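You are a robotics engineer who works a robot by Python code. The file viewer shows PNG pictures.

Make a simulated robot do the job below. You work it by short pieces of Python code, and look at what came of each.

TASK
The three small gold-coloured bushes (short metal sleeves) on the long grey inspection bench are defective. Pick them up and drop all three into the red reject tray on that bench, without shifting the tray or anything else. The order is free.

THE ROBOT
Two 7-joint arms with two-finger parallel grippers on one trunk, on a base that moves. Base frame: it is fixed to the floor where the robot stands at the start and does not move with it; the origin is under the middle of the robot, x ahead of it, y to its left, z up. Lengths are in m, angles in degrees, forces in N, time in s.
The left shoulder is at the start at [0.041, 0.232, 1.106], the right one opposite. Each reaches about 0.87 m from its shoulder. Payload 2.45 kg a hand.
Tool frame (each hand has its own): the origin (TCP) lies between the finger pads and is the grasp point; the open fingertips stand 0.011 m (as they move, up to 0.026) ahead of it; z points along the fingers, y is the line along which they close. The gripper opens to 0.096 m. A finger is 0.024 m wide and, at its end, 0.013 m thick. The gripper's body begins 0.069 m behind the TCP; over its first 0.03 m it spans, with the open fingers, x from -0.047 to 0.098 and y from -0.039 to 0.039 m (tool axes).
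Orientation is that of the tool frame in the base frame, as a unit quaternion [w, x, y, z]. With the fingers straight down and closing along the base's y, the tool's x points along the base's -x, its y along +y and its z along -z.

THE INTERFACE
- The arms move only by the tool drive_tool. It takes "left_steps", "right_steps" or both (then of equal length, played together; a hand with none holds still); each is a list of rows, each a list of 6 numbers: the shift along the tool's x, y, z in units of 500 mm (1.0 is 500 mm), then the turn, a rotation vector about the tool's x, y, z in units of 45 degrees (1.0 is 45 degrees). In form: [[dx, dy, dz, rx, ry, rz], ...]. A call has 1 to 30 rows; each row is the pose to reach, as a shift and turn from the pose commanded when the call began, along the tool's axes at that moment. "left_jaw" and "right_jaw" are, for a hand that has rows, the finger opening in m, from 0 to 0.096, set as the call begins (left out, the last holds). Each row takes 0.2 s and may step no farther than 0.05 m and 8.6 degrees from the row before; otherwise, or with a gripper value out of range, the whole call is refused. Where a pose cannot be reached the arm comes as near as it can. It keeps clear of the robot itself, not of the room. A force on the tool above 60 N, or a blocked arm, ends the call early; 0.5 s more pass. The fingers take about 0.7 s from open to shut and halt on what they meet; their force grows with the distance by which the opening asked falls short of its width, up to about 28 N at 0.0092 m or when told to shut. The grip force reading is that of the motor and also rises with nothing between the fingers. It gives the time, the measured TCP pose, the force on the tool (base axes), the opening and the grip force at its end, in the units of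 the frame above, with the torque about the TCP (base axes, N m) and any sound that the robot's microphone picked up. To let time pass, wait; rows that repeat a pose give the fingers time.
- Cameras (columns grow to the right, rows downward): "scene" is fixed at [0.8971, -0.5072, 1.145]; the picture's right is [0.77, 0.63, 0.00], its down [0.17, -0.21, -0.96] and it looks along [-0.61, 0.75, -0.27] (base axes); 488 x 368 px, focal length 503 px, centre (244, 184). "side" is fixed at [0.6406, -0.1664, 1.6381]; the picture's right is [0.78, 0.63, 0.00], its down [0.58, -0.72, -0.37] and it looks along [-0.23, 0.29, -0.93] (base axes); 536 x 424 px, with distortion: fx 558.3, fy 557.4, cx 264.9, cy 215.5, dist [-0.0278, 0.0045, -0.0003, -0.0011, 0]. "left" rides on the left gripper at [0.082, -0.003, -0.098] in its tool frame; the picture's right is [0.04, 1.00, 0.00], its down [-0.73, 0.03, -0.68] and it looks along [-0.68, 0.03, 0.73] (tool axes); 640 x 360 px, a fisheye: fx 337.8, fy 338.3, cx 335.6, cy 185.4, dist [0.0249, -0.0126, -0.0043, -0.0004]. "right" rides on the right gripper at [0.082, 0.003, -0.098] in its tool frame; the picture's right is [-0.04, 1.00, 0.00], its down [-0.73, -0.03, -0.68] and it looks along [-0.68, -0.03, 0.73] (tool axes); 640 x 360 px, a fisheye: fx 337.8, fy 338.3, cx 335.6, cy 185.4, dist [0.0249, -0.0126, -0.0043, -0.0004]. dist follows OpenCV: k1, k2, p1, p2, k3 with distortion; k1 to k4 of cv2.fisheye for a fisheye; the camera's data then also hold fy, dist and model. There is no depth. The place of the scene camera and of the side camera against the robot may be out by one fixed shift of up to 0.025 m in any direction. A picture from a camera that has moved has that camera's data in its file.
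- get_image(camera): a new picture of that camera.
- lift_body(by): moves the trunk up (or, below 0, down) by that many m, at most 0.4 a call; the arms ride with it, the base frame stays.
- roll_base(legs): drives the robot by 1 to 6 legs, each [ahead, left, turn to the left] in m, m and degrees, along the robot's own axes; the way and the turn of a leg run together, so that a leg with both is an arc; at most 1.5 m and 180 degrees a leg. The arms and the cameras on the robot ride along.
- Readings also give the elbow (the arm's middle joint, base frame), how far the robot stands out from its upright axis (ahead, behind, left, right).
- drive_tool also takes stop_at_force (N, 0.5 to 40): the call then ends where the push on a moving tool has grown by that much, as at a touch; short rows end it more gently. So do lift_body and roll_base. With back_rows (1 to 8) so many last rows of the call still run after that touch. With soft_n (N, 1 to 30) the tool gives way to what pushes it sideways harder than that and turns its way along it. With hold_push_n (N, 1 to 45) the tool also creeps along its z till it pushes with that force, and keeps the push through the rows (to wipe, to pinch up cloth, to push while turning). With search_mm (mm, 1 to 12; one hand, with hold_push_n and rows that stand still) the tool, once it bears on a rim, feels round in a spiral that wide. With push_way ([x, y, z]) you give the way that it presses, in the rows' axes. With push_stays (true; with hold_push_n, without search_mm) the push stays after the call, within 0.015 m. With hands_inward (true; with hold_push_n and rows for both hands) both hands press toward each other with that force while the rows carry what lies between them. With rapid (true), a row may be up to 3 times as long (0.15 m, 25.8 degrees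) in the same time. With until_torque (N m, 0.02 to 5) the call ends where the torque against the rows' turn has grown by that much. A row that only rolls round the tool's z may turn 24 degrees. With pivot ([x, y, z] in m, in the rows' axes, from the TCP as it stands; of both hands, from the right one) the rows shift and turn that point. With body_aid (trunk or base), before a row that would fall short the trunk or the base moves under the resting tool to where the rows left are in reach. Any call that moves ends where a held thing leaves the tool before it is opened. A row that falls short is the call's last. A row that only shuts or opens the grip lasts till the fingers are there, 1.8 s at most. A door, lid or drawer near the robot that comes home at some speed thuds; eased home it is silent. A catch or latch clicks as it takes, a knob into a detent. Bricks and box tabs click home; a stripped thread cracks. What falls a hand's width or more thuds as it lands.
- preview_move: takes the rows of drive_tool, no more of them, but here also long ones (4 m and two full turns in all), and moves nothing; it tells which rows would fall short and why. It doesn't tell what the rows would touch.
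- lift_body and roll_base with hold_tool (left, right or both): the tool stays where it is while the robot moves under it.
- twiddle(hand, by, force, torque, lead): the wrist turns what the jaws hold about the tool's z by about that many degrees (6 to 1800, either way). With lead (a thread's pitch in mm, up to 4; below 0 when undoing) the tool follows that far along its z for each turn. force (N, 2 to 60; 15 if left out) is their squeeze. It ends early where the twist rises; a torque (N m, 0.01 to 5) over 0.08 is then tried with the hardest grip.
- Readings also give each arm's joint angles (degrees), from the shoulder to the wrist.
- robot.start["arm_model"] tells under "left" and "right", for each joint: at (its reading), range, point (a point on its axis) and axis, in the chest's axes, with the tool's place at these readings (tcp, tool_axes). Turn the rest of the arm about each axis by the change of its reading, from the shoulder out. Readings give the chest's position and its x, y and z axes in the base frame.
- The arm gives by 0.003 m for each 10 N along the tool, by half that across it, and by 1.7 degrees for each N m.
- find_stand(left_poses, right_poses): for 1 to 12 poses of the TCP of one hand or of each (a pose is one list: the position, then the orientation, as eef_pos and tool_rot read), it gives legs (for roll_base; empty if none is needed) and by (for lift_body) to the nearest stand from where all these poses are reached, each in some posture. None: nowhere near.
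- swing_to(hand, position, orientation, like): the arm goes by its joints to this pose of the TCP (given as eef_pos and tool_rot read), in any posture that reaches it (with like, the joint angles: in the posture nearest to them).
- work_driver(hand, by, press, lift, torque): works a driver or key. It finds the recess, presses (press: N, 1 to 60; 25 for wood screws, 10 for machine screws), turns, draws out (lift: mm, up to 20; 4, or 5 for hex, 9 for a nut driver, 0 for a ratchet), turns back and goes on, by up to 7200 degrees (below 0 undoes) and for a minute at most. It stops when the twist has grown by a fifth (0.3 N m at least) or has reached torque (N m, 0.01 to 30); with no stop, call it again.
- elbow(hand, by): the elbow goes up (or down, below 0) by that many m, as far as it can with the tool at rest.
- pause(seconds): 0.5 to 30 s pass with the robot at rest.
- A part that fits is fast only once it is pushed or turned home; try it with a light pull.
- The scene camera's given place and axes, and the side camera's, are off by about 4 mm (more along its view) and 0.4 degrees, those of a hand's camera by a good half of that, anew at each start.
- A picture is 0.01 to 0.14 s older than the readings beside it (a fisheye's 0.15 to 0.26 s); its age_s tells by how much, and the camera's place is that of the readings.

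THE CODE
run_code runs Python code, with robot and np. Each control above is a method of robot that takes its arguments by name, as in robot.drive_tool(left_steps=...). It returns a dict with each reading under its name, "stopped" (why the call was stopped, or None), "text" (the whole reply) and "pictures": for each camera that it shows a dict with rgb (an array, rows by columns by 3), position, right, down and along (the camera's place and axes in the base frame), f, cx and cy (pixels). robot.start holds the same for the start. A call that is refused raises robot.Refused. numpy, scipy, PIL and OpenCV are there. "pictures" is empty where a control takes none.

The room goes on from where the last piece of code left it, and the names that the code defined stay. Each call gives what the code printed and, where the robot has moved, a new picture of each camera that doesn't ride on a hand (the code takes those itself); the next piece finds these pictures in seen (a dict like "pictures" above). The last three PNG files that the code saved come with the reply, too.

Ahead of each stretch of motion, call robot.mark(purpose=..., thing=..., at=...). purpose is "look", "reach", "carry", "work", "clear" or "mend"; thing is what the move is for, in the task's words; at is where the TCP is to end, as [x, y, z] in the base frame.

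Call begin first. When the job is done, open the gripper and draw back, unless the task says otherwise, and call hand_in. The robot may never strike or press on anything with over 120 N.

Request:
begin()

```text
The code runs in /workdir/runs/start0.
time_s: 0.0
left_eef_pos: [0.5548, 0.2638, 1.0832]
left_tool_rot: [-0.001, -0.001, 1.0, -0.001]
left_force: [0.2, 1.2, 0.7]
left_torque: [0.0, -0.02, 0.0]
left_gripper_width: 0.0963
left_finger_force: 0.1
left_joint angles: [103.6, 40.1, -70.3, 80.5, 92.1, -115.3, 42.0]
left_elbow: [0.3182, 0.4319, 1.1548]
right_eef_pos: [0.4198, -0.1702, 1.1445]
right_tool_rot: [-0.001, 0.0, 1.0, 0.0]
right_force: [-0.1, -0.5, 0.1]
right_torque: [-0.01, 0.01, 0.04]
right_gripper_width: 0.096
right_finger_force: 0.1
right_joint angles: [114.8, 40.0, -71.0, 104.7, -66.0, 115.2, -107.3]
right_elbow: [0.3022, -0.4294, 1.2085]
trunk travel left (down, up): [-0.275, 0.292]
robot x, y, heading: [0.0012, -0.0021, 0.2]
stands out: [0.61, 0.275, 0.51, 0.505]
chest position: [0.0274, 0.0005, 1.1068]
chest axes: [[0.9947, 0.0, -0.1032], [0.0, 1.0, -0.0003], [0.1032, 0.0003, 0.9947]]
at 0 s; pictures: scene, side
```

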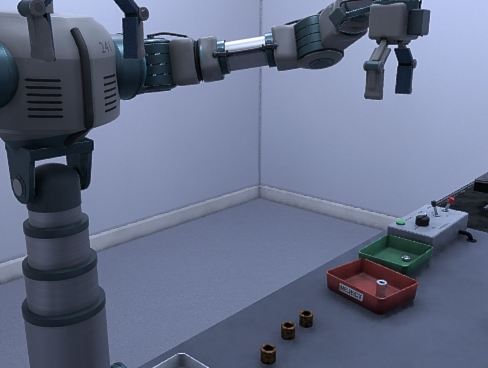

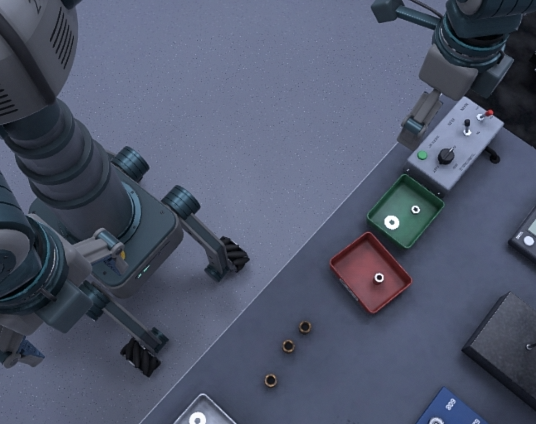

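```python
import cv2, json
from PIL import Image
st=robot.start
print(st.keys())
for k,v in st['pictures'].items():
    print(k,{a:b for a,b in v.items() if a!='rgb'})
print(st['arm_model'])
def save(rgb,name,scale=1,box=None):
    im=Image.fromarray(np.asarray(rgb).astype(np.uint8))
    if box: im=im.crop(box)
    if scale!=1: im=im.resize((int(im.width*scale),int(im.height*scale)),Image.BICUBIC)
    im.save(name)
save(st['pictures']['scene']['rgb'],'scene_z.png',4,(230,220,440,368))
save(st['pictures']['side']['rgb'],'side_z.png',4,(230,200,440,410))
L=robot.get_image(camera='left'); R=robot.get_image(camera='right')
print(L.keys(), L['pictures'].keys())
im=np.vstack([L['pictures']['left']['rgb'],R['pictures']['right']['rgb']])
save(im,'hands.png',1.5)
for k,v in (('left',L['pictures']['left']),('right',R['pictures']['right'])):
    print(k,{a:b for a,b in v.items() if a!='rgb'})
```

```text
dict_keys(['stopped', 'text', 'time_s', 'left_eef_pos', 'left_tool_rot', 'left_force', 'left_torque', 'left_gripper_width', 'left_finger_force', 'left_joint angles', 'left_elbow', 'right_eef_pos', 'right_tool_rot', 'right_force', 'right_torque', 'right_gripper_width', 'right_finger_force', 'right_joint angles', 'right_elbow', 'trunk travel left (down, up)', 'robot x, y, heading', 'stands out', 'chest position', 'chest axes', 'pictures', 'arm_model'])
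scene {'position': array([ 0.8971, -0.5072,  1.145 ]), 'right': array([0.7743, 0.6328, 0.    ]), 'down': array([ 0.1717, -0.2101, -0.9625]), 'along': array([-0.6091,  0.7452, -0.2713]), 'f': 503.3, 'cx': 244.0, 'cy': 184.0, 'age_s': 0.09}
right {'position': array([ 0.3355, -0.1671,  1.2417]), 'right': array([0.0399, 0.9992, 0.    ]), 'down': array([ 0.7332, -0.0292,  0.6794]), 'along': array([ 0.6789, -0.027 , -0.7338]), 'f': 337.8, 'cx': 335.6, 'cy': 185.4, 'fy': 338.3, 'dist': array([ 0.0249, -0.0126, -0.0043, -0.0004]), 'model': 'fisheye', 'age_s': 0.163}
left {'position': array([0.4741, 0.2609, 1.1807]), 'right': array([-0.0411,  0.9991,  0.0012]), 'down': array([0.7345, 0.0294, 0.678 ]), 'along': array([ 0.6774,  0.0288, -0.7351]), 'f': 337.8, 'cx': 335.6, 'cy': 185.4, 'fy': 338.3, 'dist': array([ 0.0249, -0.0126, -0.0043, -0.0004]), 'model': 'fisheye', 'age_s': 0.219}
side {'position': array([ 0.6406, -0.1664,  1.6381]), 'right': array([0.7802, 0.6255, 0.    ]), 'down': array([ 0.5801, -0.7237, -0.3739]), 'along': array([-0.2338,  0.2917, -0.9275]), 'f': 558.3, 'cx': 264.9, 'cy': 215.5, 'fy': 557.4, 'dist': array([-0.0278,  0.0045, -0.0003, -0.0011,  0.    ]), 'model': 'radial', 'age_s': 0.048}
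{'left': {'at': [103.61, 40.13, -70.25, 80.54, 92.09, -115.34, 41.99], 'range': [[-66.0, 170.0], [-23.0, 147.0], [-147.0, 147.0], [2.0, 144.0], [-164.0, 164.0], [-115.0, 115.0], [-172.0, 172.0]], 'point': [[0.0147, 0.161, 0.0009], [0.0147, 0.232, 0.0009], [0.0911, 0.2984, 0.0198], [0.2849, 0.4313, 0.0783], [0.3678, 0.393, 0.1319], [0.502, 0.2629, 0.2389], [0.5079, 0.2629, 0.1843]], 'axis': [[0.0, -1.0, -0.0003], [-0.2398, -0.0003, 0.9708], [-0.7423, -0.6445, -0.1836], [0.4371, -0.258, -0.8616], [-0.623, 0.604, -0.497], [-0.6642, -0.7441, -0.0718], [-0.1068, -0.0006, 0.9943]], 'slides': [False, False, False, False, False, False, False], 'tcp': [0.524, 0.263, 0.0335], 'tool_axes': [[-0.9943, -0.0013, -0.1068], [-0.0013, 1.0, 0.0005], [0.1068, 0.0006, -0.9943]]}, 'right': {'at': [114.82, 40.0, -71.02, 104.71, -65.95, 115.17, -107.35], 'range': [[-66.0, 170.0], [-23.0, 147.0], [-147.0, 147.0], [2.0, 144.0], [-164.0, 164.0], [-115.0, 115.0], [-172.0, 172.0]], 'point': [[0.0147, -0.1618, 0.0008], [0.0147, -0.2328, 0.0008], [0.0861, -0.299, 0.0342], [0.2654, -0.4314, 0.129], [0.3116, -0.3571, 0.1886], [0.3596, -0.1711, 0.286], [0.3655, -0.171, 0.2313]], 'axis': [[0.0, -1.0, -0.0003], [0.424, 0.0003, -0.9057], [0.6938, -0.6429, 0.3246], [-0.5902, -0.2494, 0.7677], [0.2229, 0.8637, 0.4519], [-0.949, 0.2983, -0.1019], [0.1069, 0.0003, -0.9943]], 'slides': [False, False, False, False, False, False, False], 'tcp': [0.3817, -0.171, 0.0806], 'tool_axes': [[-0.9943, 0.0001, -0.1069], [0.0, 1.0, 0.0003], [0.1069, 0.0003, -0.9943]]}}
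dict_keys(['stopped', 'text', 'taken', 'pictures']) dict_keys(['left'])
left {'position': array([0.4741, 0.2609, 1.1807]), 'right': array([-0.0411,  0.9991,  0.0012]), 'down': array([0.7345, 0.0294, 0.678 ]), 'along': array([ 0.6774,  0.0288, -0.7351]), 'f': 337.8, 'cx': 335.6, 'cy': 185.4, 'fy': 338.3, 'dist': array([ 0.0249, -0.0126, -0.0043, -0.0004]), 'model': 'fisheye', 'age_s': 0.219}
right {'position': array([ 0.3355, -0.1671,  1.2417]), 'right': array([0.0399, 0.9992, 0.    ]), 'down': array([ 0.7332, -0.0292,  0.6794]), 'along': array([ 0.6789, -0.027 , -0.7338]), 'f': 337.8, 'cx': 335.6, 'cy': 185.4, 'fy': 338.3, 'dist': array([ 0.0249, -0.0126, -0.0043, -0.0004]), 'model': 'fisheye', 'age_s': 0.163}
at 0 s; pictures: scene_z.png, side_z.png, hands.png
```

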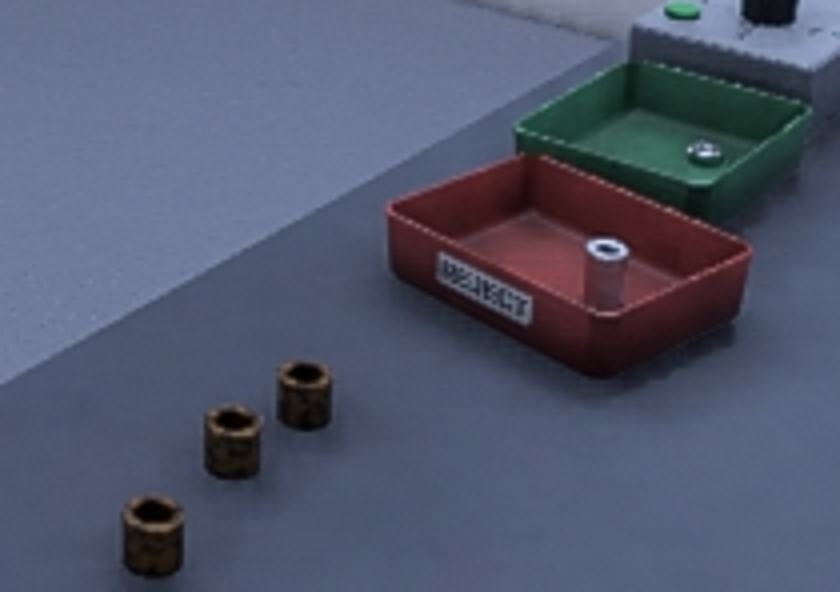

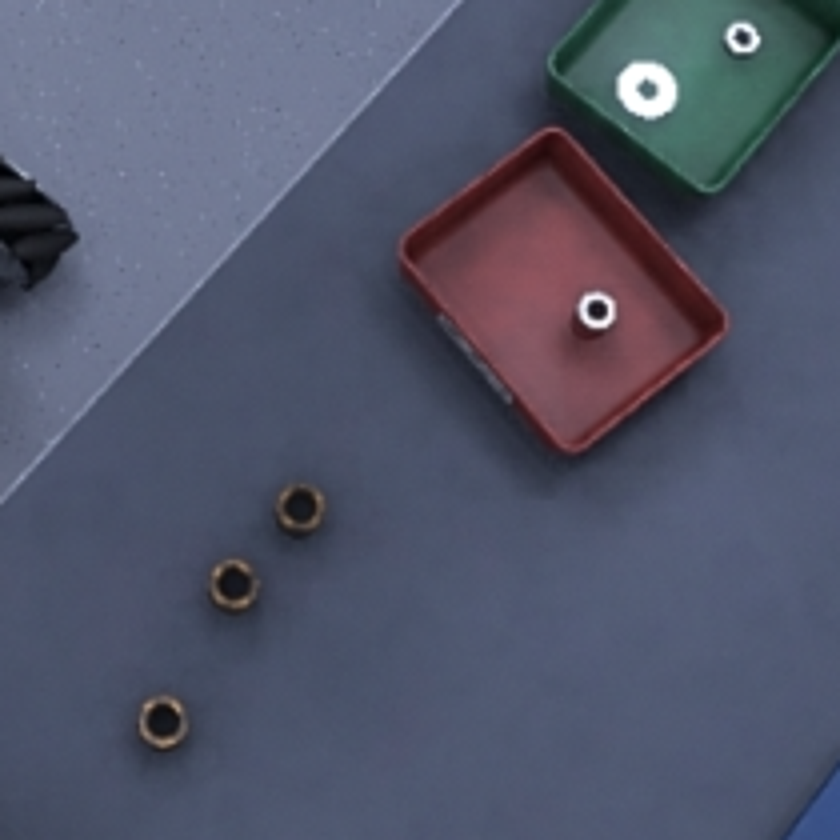

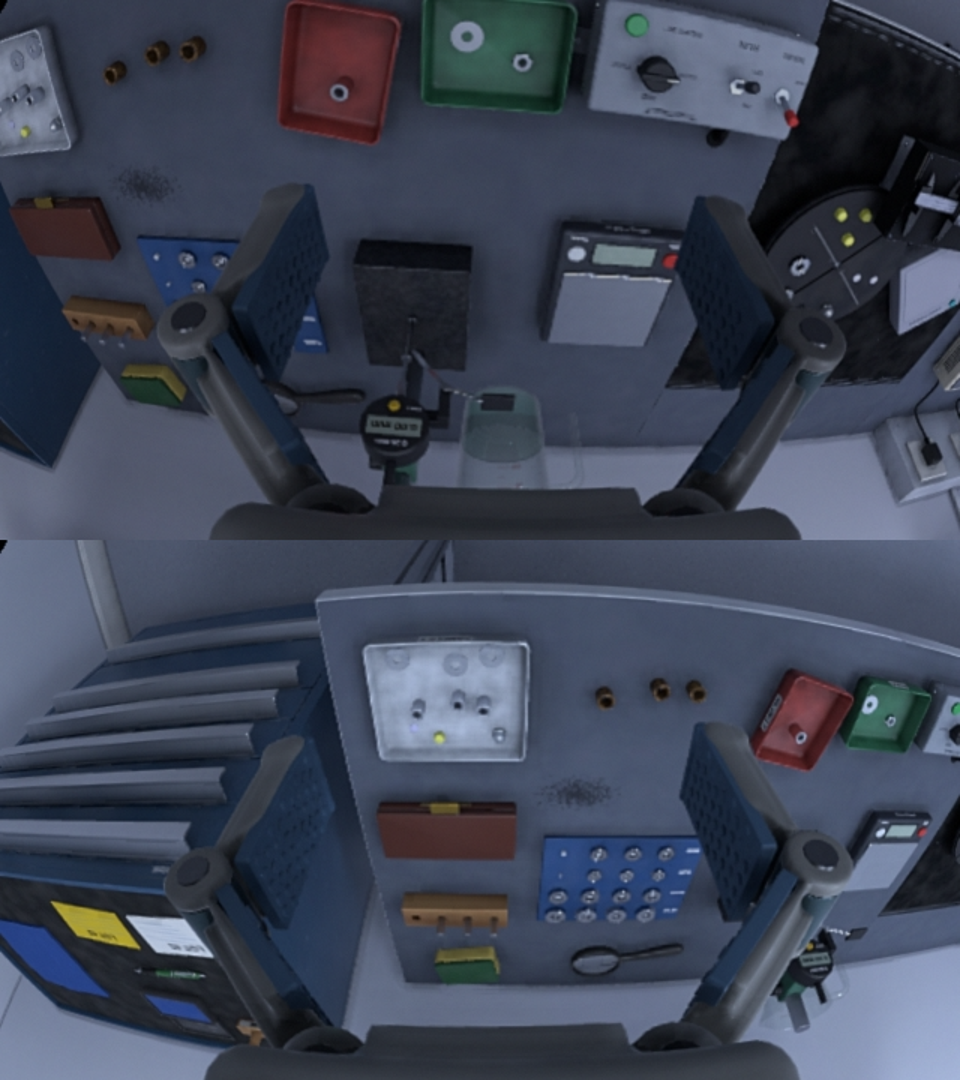

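```python
P0={'scene':st['pictures']['scene'],'side':st['pictures']['side'],'left':L['pictures']['left'],'right':R['pictures']['right']}
def ray(c,u,v):
    fx=c['f']; fy=c.get('fy',fx)
    K=np.array([[fx,0,c['cx']],[0,fy,c['cy']],[0,0,1]],float)
    pt=np.array([[[u,v]]],float)
    m=c.get('model')
    if m=='fisheye': x,y=cv2.fisheye.undistortPoints(pt,K,np.array(c['dist'],float))[0,0]
    elif m=='radial': x,y=cv2.undistortPoints(pt,K,np.array(c['dist'],float))[0,0]
    else: x,y=(u-c['cx'])/fx,(v-c['cy'])/fy
    d=x*np.array(c['right'])+y*np.array(c['down'])+np.array(c['along'])
    return np.array(c['position'],float),d/np.linalg.norm(d)
def proj(c,p):
    p=np.atleast_2d(p).astype(float)-c['position']
    q=np.stack([p@c['right'],p@c['down'],p@c['along']],1)
    fx=c['f']; fy=c.get('fy',fx)
    K=np.array([[fx,0,c['cx']],[0,fy,c['cy']],[0,0,1]],float)
    m=c.get('model')
    if m=='fisheye': return cv2.fisheye.projectPoints(q.reshape(-1,1,3),np.zeros(3),np.zeros(3),K,np.array(c['dist'],float))[0][:,0]
    return cv2.projectPoints(q.reshape(-1,1,3),np.zeros(3),np.zeros(3),K,np.array(c['dist'],float) if m else np.zeros(5))[0][:,0]
def tri(rays):
    A=np.zeros((3,3));b=np.zeros(3)
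    for o,d in rays:
        M=np.eye(3)-np.outer(d,d);A+=M;b+=M@o
    p=np.linalg.solve(A,b)
    return p,[round(float(np.linalg.norm(np.cross(p-o,d))),4) for o,d in rays]
def atz(c,u,v,z):
    o,d=ray(c,u,v);return o+d*(z-o[2])/d[2]
def zoom(rgb,box,s,name=None,grid=10):
    im=np.asarray(rgb)[box[1]:box[3],box[0]:box[2]]
    im=cv2.resize(im,None,fx=s,fy=s,interpolation=cv2.INTER_CUBIC)
    im=np.clip(255*(im/255.)**0.7,0,255).astype(np.uint8).copy()
    if grid:
        for u in range((box[0]//grid+1)*grid,box[2],grid):
            x=int((u-box[0]+.5)*s);cv2.line(im,(x,0),(x,8),(255,255,0),1);cv2.putText(im,str(u),(x-12,20),0,0.35,(255,255,0),1)
        for v in range((box[1]//grid+1)*grid,box[3],grid):
            y=int((v-box[1]+.5)*s);cv2.line(im,(0,y),(8,y),(255,255,0),1);cv2.putText(im,str(v),(10,y+4),0,0.35,(255,255,0),1)
    if name: Image.fromarray(im).save(name)
    return im
zoom(P0['left']['rgb'],(60,0,280,110),5,'l.png')
zoom(P0['right']['rgb'],(380,70,600,180),5,'r.png')
```

```text
at 0 s; pictures: l.png, r.png
```

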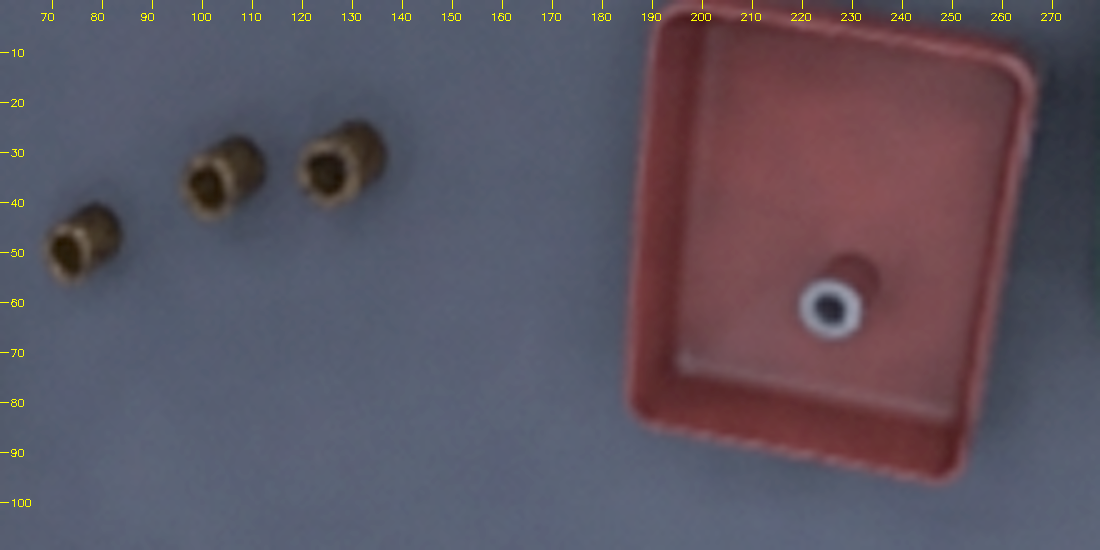

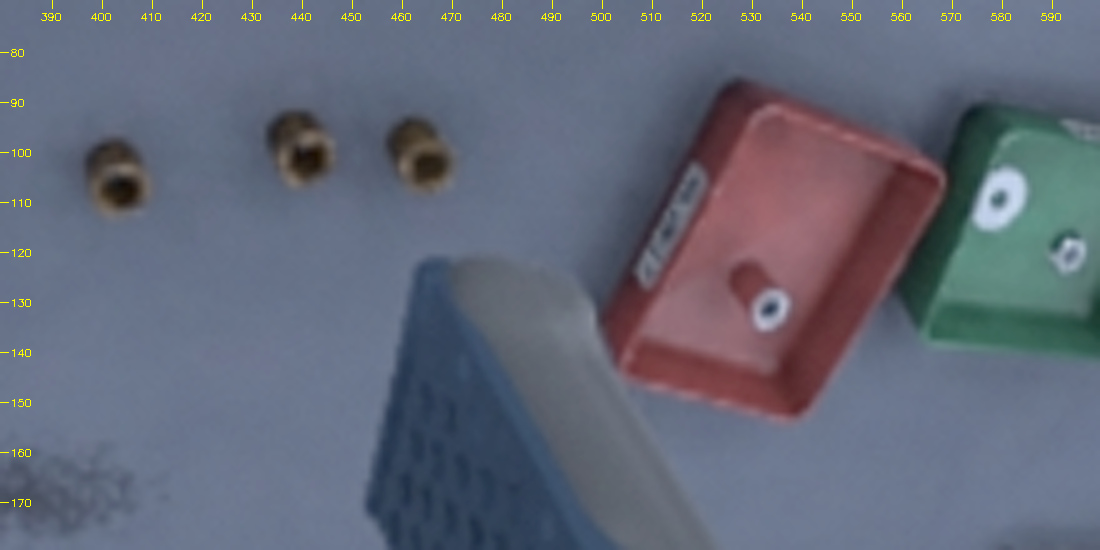

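```python
def Z(box,s,x,y): return (box[0]+x/s-.5,box[1]+y/s-.5)
fb={'left':((60,0),5),'right':((380,70),5),'scene':((230,220),4),'side':((230,200),4)}
obs={
'A':{'left':(67,255),'right':(121,189),'scene':(154,510),'side':(163,722)},
'B':{'left':(206,187),'right':(307,159),'scene':(234,419),'side':(234,584)},
'C':{'left':(326,175),'right':(428,166),'scene':(305,374),'side':(301,508)},
'steel':{'left':(830,309),'right':(770,309),'scene':(607,248),'side':(597,311)},
'c_near_r':{'left':(668,2),'right':(764,106),'scene':(389,208),'side':(402,252)},
'c_near_l':{'left':(1029,68),'right':(941,176),'scene':(533,155),'side':(553,129)},
'c_far_l':{'left':(955,475),'right':(798,415),'scene':(750,250),'side':(726,322)},
'c_far_r':{'left':(634,416),'right':(622,373),'scene':(603,314),'side':(571,452)},
}
est={}
for n,o in obs.items():
    r={k:ray(P0[k],*Z(fb[k][0],fb[k][1],*xy)) for k,xy in o.items()}
    ph,eh=tri([r['left'],r['right']]); pf,ef=tri([r['scene'],r['side']])
    est[n]=(ph,pf)
    print(n,ph.round(4),eh,pf.round(4),ef,(pf-ph).round(4))
```

```text
A [ 0.5803 -0.0785  0.8177] [0.0017, 0.0017] [ 0.5978 -0.099   0.808 ] [0.001, 0.001] [ 0.0175 -0.0204 -0.0096]
B [ 0.5693 -0.024   0.8185] [0.0014, 0.0014] [ 0.5877 -0.0442  0.8078] [0.0012, 0.0012] [ 0.0184 -0.0201 -0.0107]
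C [0.5711 0.014  0.8187] [0.0018, 0.0018] [ 0.5898 -0.0066  0.8073] [0.001, 0.001] [ 0.0187 -0.0205 -0.0114]
steel [0.6137 0.1434 0.8273] [0.0012, 0.0012] [0.6336 0.1222 0.8159] [0.0016, 0.0016] [ 0.02   -0.0212 -0.0115]
c_near_r [0.539  0.1154 0.83  ] [0.0011, 0.0011] [0.5618 0.0932 0.8205] [0.0013, 0.0013] [ 0.0227 -0.0223 -0.0095]
c_near_l [0.5589 0.1927 0.8292] [0.0011, 0.0011] [0.5791 0.1717 0.8192] [0.0024, 0.0024] [ 0.0202 -0.021  -0.0099]
c_far_l [0.6557 0.1694 0.8294] [0.0012, 0.0012] [0.6748 0.1487 0.8178] [0.002, 0.002] [ 0.0191 -0.0206 -0.0116]
c_far_r [0.637  0.0919 0.8313] [0.0011, 0.0011] [0.6563 0.07   0.8195] [0.0011, 0.0011] [ 0.0193 -0.0218 -0.0119]
at 0 s; pictures: none, as the robot has not moved
```

```python
off=np.mean([pf-ph for ph,pf in est.values()],0); print(off)
def fix(c):
    c=dict(c); c['position']=np.array(c['position'])-off; return c
def rect(c,z,xr,yr,s=4000,gamma=.7):
    xs=np.arange(xr[1],xr[0],-1/s); ys=np.arange(yr[1],yr[0],-1/s)
    X,Y=np.meshgrid(xs,ys,indexing='ij')
    uv=proj(c,np.stack([X.ravel(),Y.ravel(),np.full(X.size,z)],1)).reshape(*X.shape,2).astype(np.float32)
    im=cv2.remap(np.asarray(c['rgb']),uv[...,0],uv[...,1],cv2.INTER_CUBIC)
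    im=np.clip(255*(im/255.)**gamma,0,255).astype(np.uint8).copy()
    for x in np.arange(np.ceil(xr[0]*50)/50,xr[1],.02):
        r=int((xr[1]-x)*s); cv2.line(im,(0,r),(10,r),(255,255,0),1); cv2.putText(im,'%.2f'%x,(12,r+4),0,.35,(255,255,0),1)
    for y in np.arange(np.ceil(yr[0]*50)/50,yr[1],.02):
        q=int((yr[1]-y)*s); cv2.line(im,(q,0),(q,10),(255,255,0),1); cv2.putText(im,'%.2f'%y,(q-14,22),0,.35,(255,255,0),1)
    return im
xr,yr=(.52,.68),(.07,.22)
Image.fromarray(np.hstack([rect(P0['left'],.830,xr,yr),rect(fix(P0['side']),.830,xr,yr)])).save('rim.png')
Image.fromarray(np.hstack([rect(P0['left'],.802,xr,yr),rect(fix(P0['side']),.802,xr,yr)])).save('floor.png')
# bush bottoms
for k,xy in (('scene',[(154,562),(233,465),(304,417)]),):
    for n,q in zip('ABC',xy):
        o,d=ray(fix(P0[k]),*Z(fb[k][0],fb[k][1],*q)); t=est[n][1]-off
        s=((t-o)[:2]@d[:2])/(d[:2]@d[:2]); print(n,t.round(4),(o+s*d).round(4))
from scipy.spatial.transform import Rotation as Rot
def q2R(q): return Rot.from_quat([q[1],q[2],q[3],q[0]])
def R2q(r): x,y,z,w=r.as_quat(); return [w,x,y,z]
def down(yaw): return Rot.from_euler('z',yaw,degrees=True)*q2R([0,0,1,0])
def row(p0,R0,p,Rr): return list(R0.inv().apply(np.array(p)-p0)/.5)+list((R0.inv()*Rr).as_rotvec(degrees=True)/45)
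p0=np.array(st['left_eef_pos']);R0=q2R(st['left_tool_rot'])
for yaw in (-103.5,76.5):
    pts=[(0.571,0.014,.92),(0.571,0.014,.828),(0.571,0.014,.88),(0.58,0.17,.88),(0.58,0.17,.83),(0.58,0.17,.88),(0.58,-.079,.88),(0.58,-.079,.828)]
    r=robot.preview_move(left_steps=[row(p0,R0,p,down(yaw)) for p in pts]); print(yaw,r['text'])
```

```text
[ 0.01948487 -0.02100407 -0.01075933]
A [ 0.5783 -0.078   0.8188] [ 0.5792 -0.0773  0.8016]
B [ 0.5682 -0.0232  0.8186] [ 0.5692 -0.0225  0.8024]
C [0.5703 0.0144 0.8181] [0.5714 0.0151 0.8025]
-103.5 every row is in reach
76.5 every row is in reach
at 0 s; pictures: scene, side, rim.png, floor.png
```

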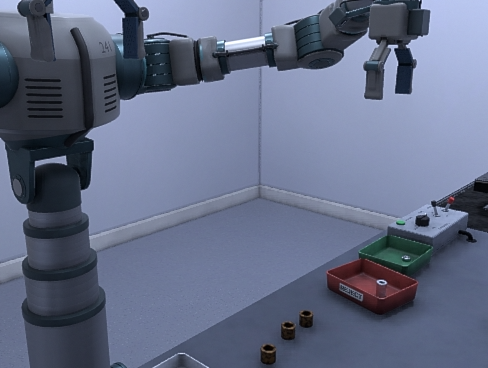

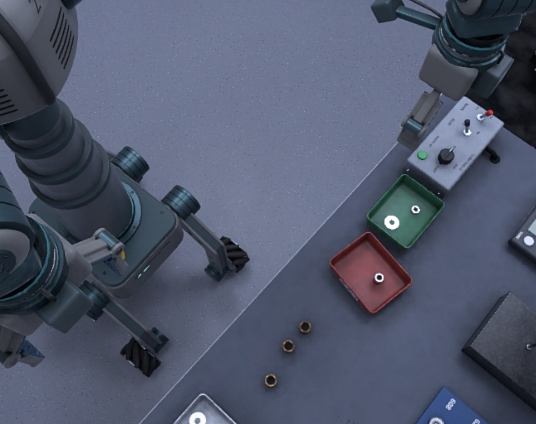

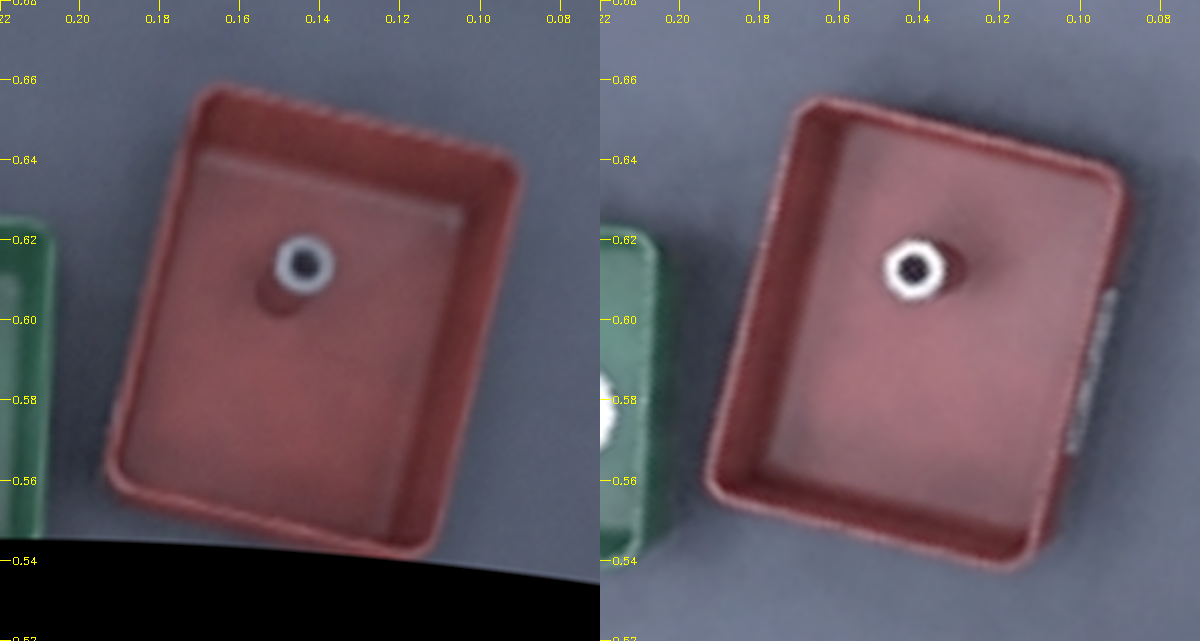

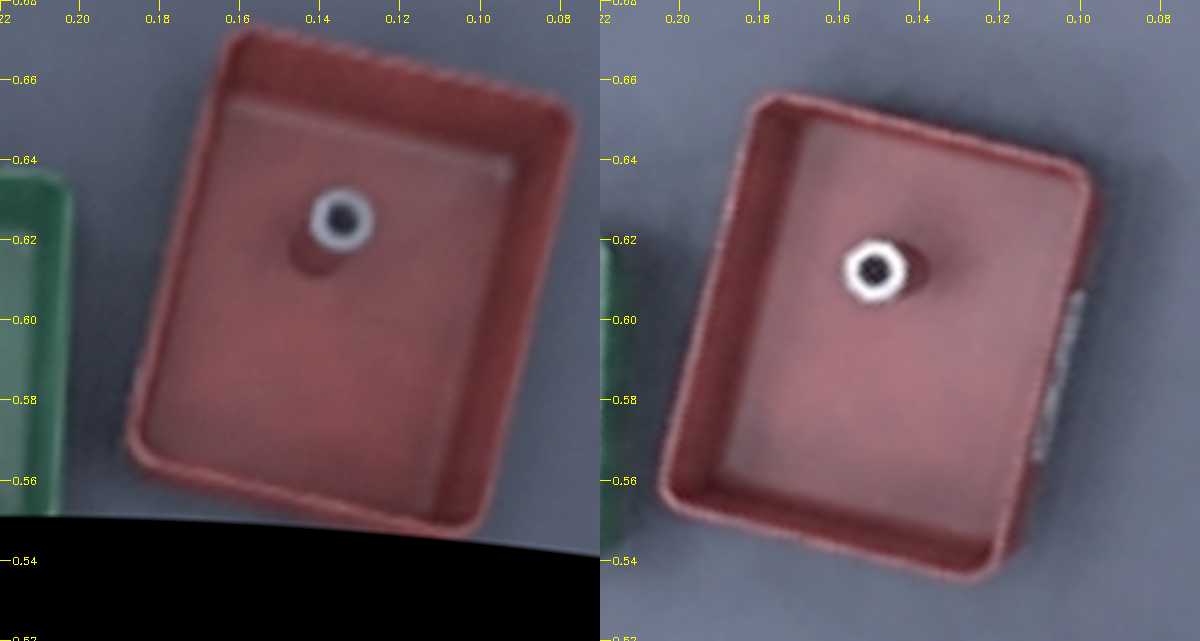

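```python
c=fix(P0['scene']); box=(350,0,440,110); s=9
im=zoom(c['rgb'],box,s)
def tp(q): return p0+R0.apply(q)
for sy in (-1,1):
    for zz in (0.011,-0.009,-0.029):
        pts=[tp([x,sy*y,zz]) for x,y in ((-.012,.048),(.012,.048),(.012,.061),(-.012,.061))]
        uv=(proj(c,pts)-box[:2]+.5)*s
        cv2.polylines(im,[uv.astype(np.int32)],True,(255,0,0),1)
Image.fromarray(im).save('fing.png')
c=P0['left']; box=(0,0,640,360); s=2
im=zoom(c['rgb'],box,s,grid=40)
for sy in (-1,1):
    for zz in (0.011,-0.009,-0.029):
        pts=[tp([x,sy*y,zz]) for x,y in ((-.012,.048),(.012,.048),(.012,.061),(-.012,.061))]
        uv=(proj(c,pts)-box[:2]+.5)*s
        cv2.polylines(im,[uv.astype(np.int32)],True,(255,0,0),1)
Image.fromarray(im).save('fing2.png')
```

```text
at 0 s; pictures: fing.png, fing2.png
```

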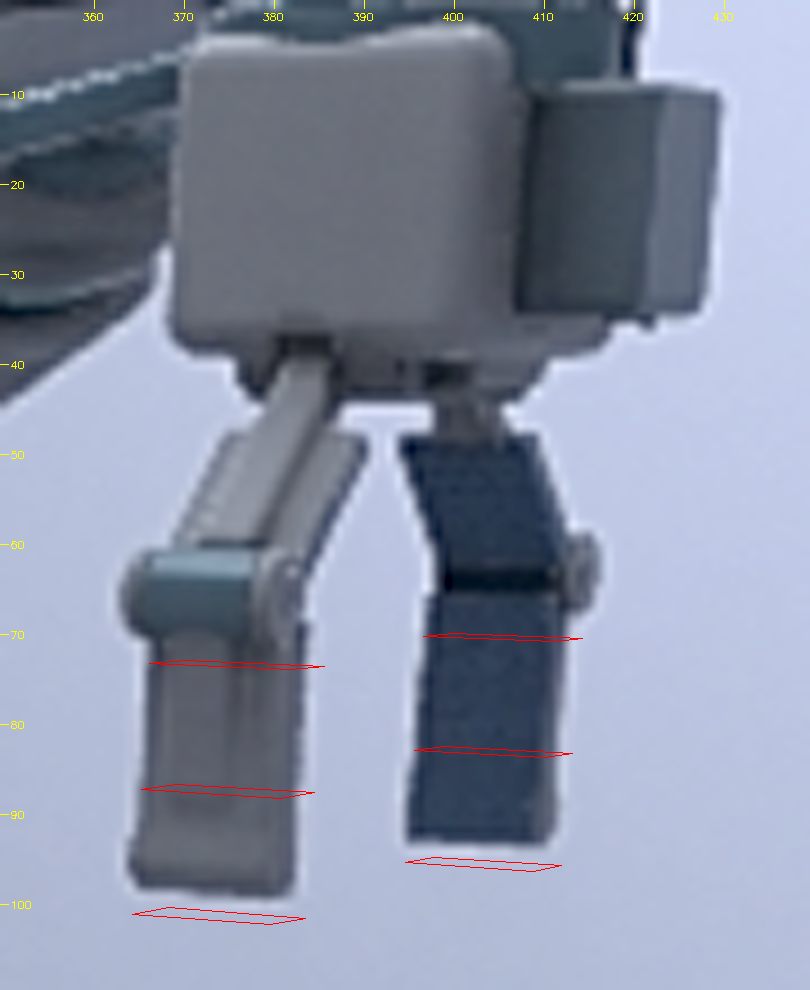

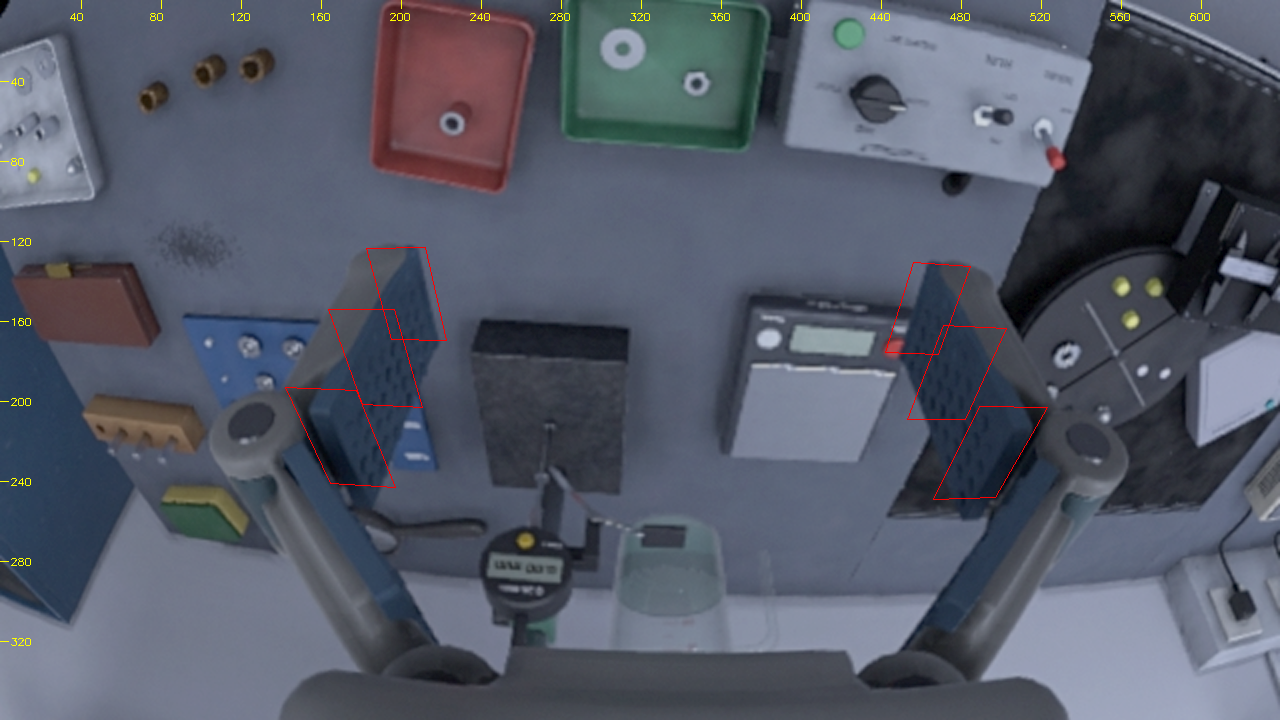

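```python
from scipy.optimize import differential_evolution
def boxd(p,c,a,hl=.0275,hw=.012):
    d=np.array(p)-c; l=abs(d[0]*np.cos(a)+d[1]*np.sin(a))-hl; w=abs(-d[0]*np.sin(a)+d[1]*np.cos(a))-hw
    return np.hypot(max(l,0),max(w,0))+min(max(l,w),0)
def clear(x,steel=(.0155,.0045),hu=.050,hv=.040):
    S=np.reshape(x,(3,3));out=[]
    for i,(u,v,a) in enumerate(S):
        eu=.0275*abs(np.cos(a))+.012*abs(np.sin(a)); ev=.0275*abs(np.sin(a))+.012*abs(np.cos(a))
        out+= [hu-abs(u)-eu,hv-abs(v)-ev,boxd(steel,np.array([u,v]),a)-.0075]
        for j in range(i): out.append(boxd(S[j,:2],np.array([u,v]),a)-.009+.001)
    return np.array(out)
for seed,am in ((0,1.57),(1,1.57),(2,.6),(3,.6)):
    r=differential_evolution(lambda x:-clear(x).min(),[(-.04,.04),(-.03,.03),(-am,am)]*3,seed=seed,maxiter=250,popsize=14,tol=1e-4,polish=False)
    S=r.x.reshape(3,3); print(round(-r.fun,4),[(round(u,4),round(v,4),round(np.degrees(a))) for u,v,a in S])
```

```text
0.0015 [(np.float64(0.0365), np.float64(-0.0109), 90), (np.float64(0.0001), np.float64(-0.0198), 9), (np.float64(-0.0152), np.float64(0.0127), 30)]
0.0032 [(np.float64(0.0193), np.float64(-0.0205), 0), (np.float64(-0.0148), np.float64(0.0097), 39), (np.float64(-0.0193), np.float64(-0.0221), 0)]
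0.0032 [(np.float64(-0.019), np.float64(0.0246), 0), (np.float64(-0.0193), np.float64(-0.0212), 0), (np.float64(0.0193), np.float64(-0.0239), 0)]
0.0032 [(np.float64(-0.0193), np.float64(-0.0223), 0), (np.float64(0.0193), np.float64(-0.0199), 0), (np.float64(-0.019), np.float64(0.0245), 0)]
at 0 s; pictures: none, as the robot has not moved
```

```python
cmd={'p':np.array(st['left_eef_pos'],float),'R':q2R(st['left_tool_rot'])}
from scipy.spatial.transform import Slerp
def path_rows(ctrl,Rend,n,rot_span=(0,1)):
    """Bezier from the commanded pose through the control points, eased in and out"""
    C=np.array([cmd['p']]+[np.array(c,float) for c in ctrl])
    t=np.linspace(0,1,400); B=np.repeat(C[None],400,0)
    while B.shape[1]>1: B=B[:,:-1]*(1-t[:,None,None])+B[:,1:]*t[:,None,None]
    return poly_rows(B[:,0],Rend,n,rot_span)
def poly_rows(B,Rend,n,rot_span=(0,1)):
    s=np.r_[0,np.cumsum(np.linalg.norm(np.diff(B,axis=0),axis=1))]
    sl=Slerp([0,1],Rot.concatenate([cmd['R'],Rend])); rows=[]
    for i in range(1,n+1):
        x=i/n; e=.25*x+.75*(3*x*x-2*x**3)
        p=[np.interp(e*s[-1],s,B[:,k]) for k in range(3)]
        rows.append(row(cmd['p'],cmd['R'],p,sl(float(np.clip((e-rot_span[0])/(rot_span[1]-rot_span[0]),0,1)))))
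    return rows
def show(r):
    print('stopped',r['stopped'],'| t',r['time_s'],'| pos',r['left_eef_pos'],'cmd',cmd['p'].round(4),'| rot err',(q2R(r['left_tool_rot'])*cmd['R'].inv()).as_rotvec(degrees=True).round(2))
    print(' force',r['left_force'],'width',r['left_gripper_width'],'grip',r['left_finger_force'],'joints',r['left_joint angles'],'elbow',r['left_elbow'])
    extra=[l for l in r['text'].split('\n') if not l.startswith(('left_','right_','time_s','chest','stands','trunk','robot x'))]
    if extra: print(' ',extra)
def run(rows,jaw=None,**kw):
    a=dict(left_steps=[[float(v) for v in q] for q in rows],**kw)
    if jaw is not None: a['left_jaw']=jaw
    r=robot.drive_tool(**a)
    if r['stopped']:
        cmd['p']=np.array(r['left_eef_pos'],float); cmd['R']=q2R(r['left_tool_rot'])
    else:
        q=np.array(rows[-1]); cmd['p']=cmd['p']+cmd['R'].apply(q[:3]*.5); cmd['R']=cmd['R']*Rot.from_rotvec(q[3:]*45,degrees=True)
    show(r); return r
def handpic():
    return robot.get_image(camera='left')['pictures']['left']
tgt=[0.5795,-0.078,0.880]
rows=path_rows([[0.575,0.06,1.02],[0.5795,-0.078,0.98],tgt],down(-13),13)
pv=robot.preview_move(left_steps=rows); print(pv['text'])
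if 'every row' in pv['text']:
    robot.mark(purpose='reach',thing='first gold bush',at=[0.5795,-0.078,0.832])
    r=run(rows,jaw=0.04)
    H1=handpic(); print({a:b for a,b in H1.items() if a!='rgb'})
    zoom(H1['rgb'],(0,0,640,360),2,'h1.png',grid=40)
```

```text
every row is in reach
stopped None | t 3.9 | pos [0.5781, -0.0784, 0.8812] cmd [ 0.5795 -0.078   0.88  ] | rot err [ 0.11 -0.01  0.03]
 force [0.1, 0.7, 0.7] width 0.0404 grip 0.1 joints [94.7, -4.4, -92.0, 53.6, 90.2, -87.8, 45.1] elbow [0.3792, 0.1734, 1.1011]
  ["left joints allow a turn about the tool's z of: [210.0, -120.0]"]
{'position': array([ 0.4985, -0.062 ,  0.9786]), 'right': array([0.1841, 0.9829, 0.0028]), 'down': array([ 0.7222, -0.1371,  0.678 ]), 'along': array([ 0.6668, -0.1227, -0.735 ]), 'f': 337.8, 'cx': 335.6, 'cy': 185.4, 'fy': 338.3, 'dist': array([ 0.0249, -0.0126, -0.0043, -0.0004]), 'model': 'fisheye', 'age_s': 0.19}
at 4 s; pictures: scene, side, h1.png
```

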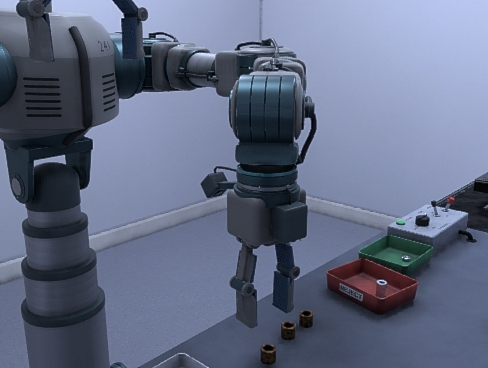

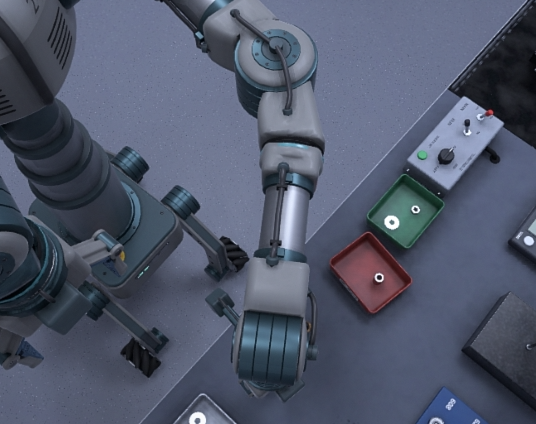

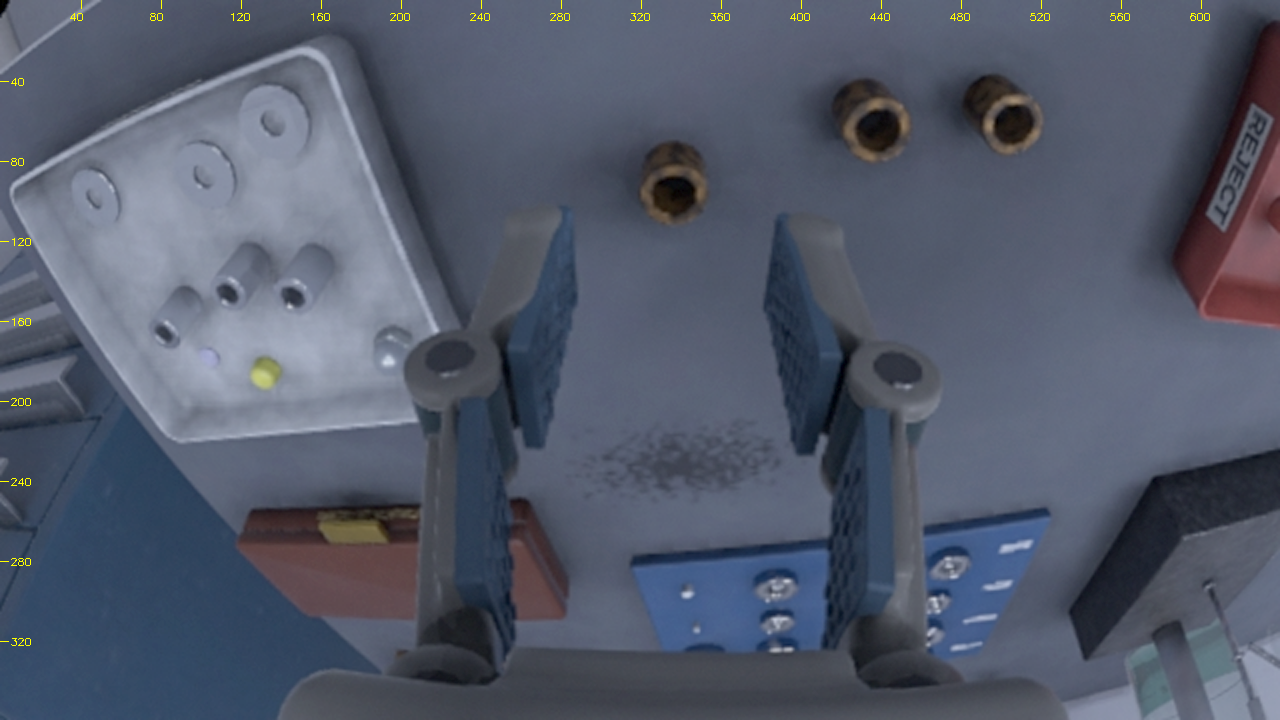

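```python
S1=dict(seen)
zoom(H1['rgb'],(310,25,530,125),6,'h1z.png')
h1={'A':(674,190),'B':(877,129),'C':(1012,122)}
for n,xy in h1.items():
    uv=Z((0,0),2,*xy); o=obs[n]
    rl=ray(P0['left'],*Z(*fb['left'],*o['left'])); rr=ray(P0['right'],*Z(*fb['right'],*o['right'])); rh=ray(H1,*uv)
    print(n,tri([rl,rh]),tri([rl,rr,rh]),atz(H1,*uv,.818).round(4),atz(H1,*uv,.815).round(4))
pm=np.array(r['left_eef_pos']);Rm=q2R(r['left_tool_rot'])
c=fix(S1['scene']); box=(220,250,330,368); s=8
im=zoom(c['rgb'],box,s)
im2=zoom(H1['rgb'],(220,60,460,240),4)
for sy in (-1,1):
    for zz in (0.024,):
        pts=[pm+Rm.apply([x,sy*y,zz]) for x,y in ((-.012,.0202),(.012,.0202),(.012,.0332),(-.012,.0332))]
        cv2.polylines(im,[((proj(c,pts)-box[:2]+.5)*s).astype(np.int32)],True,(255,0,0),1)
        cv2.polylines(im2,[((proj(H1,pts)-(220,60)+.5)*4).astype(np.int32)],True,(255,0,0),1)
Image.fromarray(im).save('f1.png');Image.fromarray(im2).save('f2.png')
```

```text
A (array([ 0.5801261 , -0.07640077,  0.82034566]), [0.001, 0.001]) (array([ 0.58015434, -0.07760937,  0.81802468]), [0.0018, 0.0018, 0.0013]) [ 0.5802 -0.0764  0.818 ] [ 0.5817 -0.0766  0.815 ]
B (array([ 0.56964828, -0.02246264,  0.82131064]), [0.0003, 0.0003]) (array([ 0.56930736, -0.02319406,  0.81952158]), [0.0012, 0.002, 0.0013]) [ 0.5708 -0.0216  0.818 ] [ 0.5722 -0.0209  0.815 ]
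C (array([0.57146246, 0.01515123, 0.82133373]), [0.0007, 0.0007]) (array([0.57091399, 0.01465254, 0.8198669 ]), [0.0017, 0.0022, 0.0011]) [0.5722 0.0168 0.818 ] [0.5736 0.0182 0.815 ]
at 4 s; pictures: h1z.png, f1.png, f2.png
```

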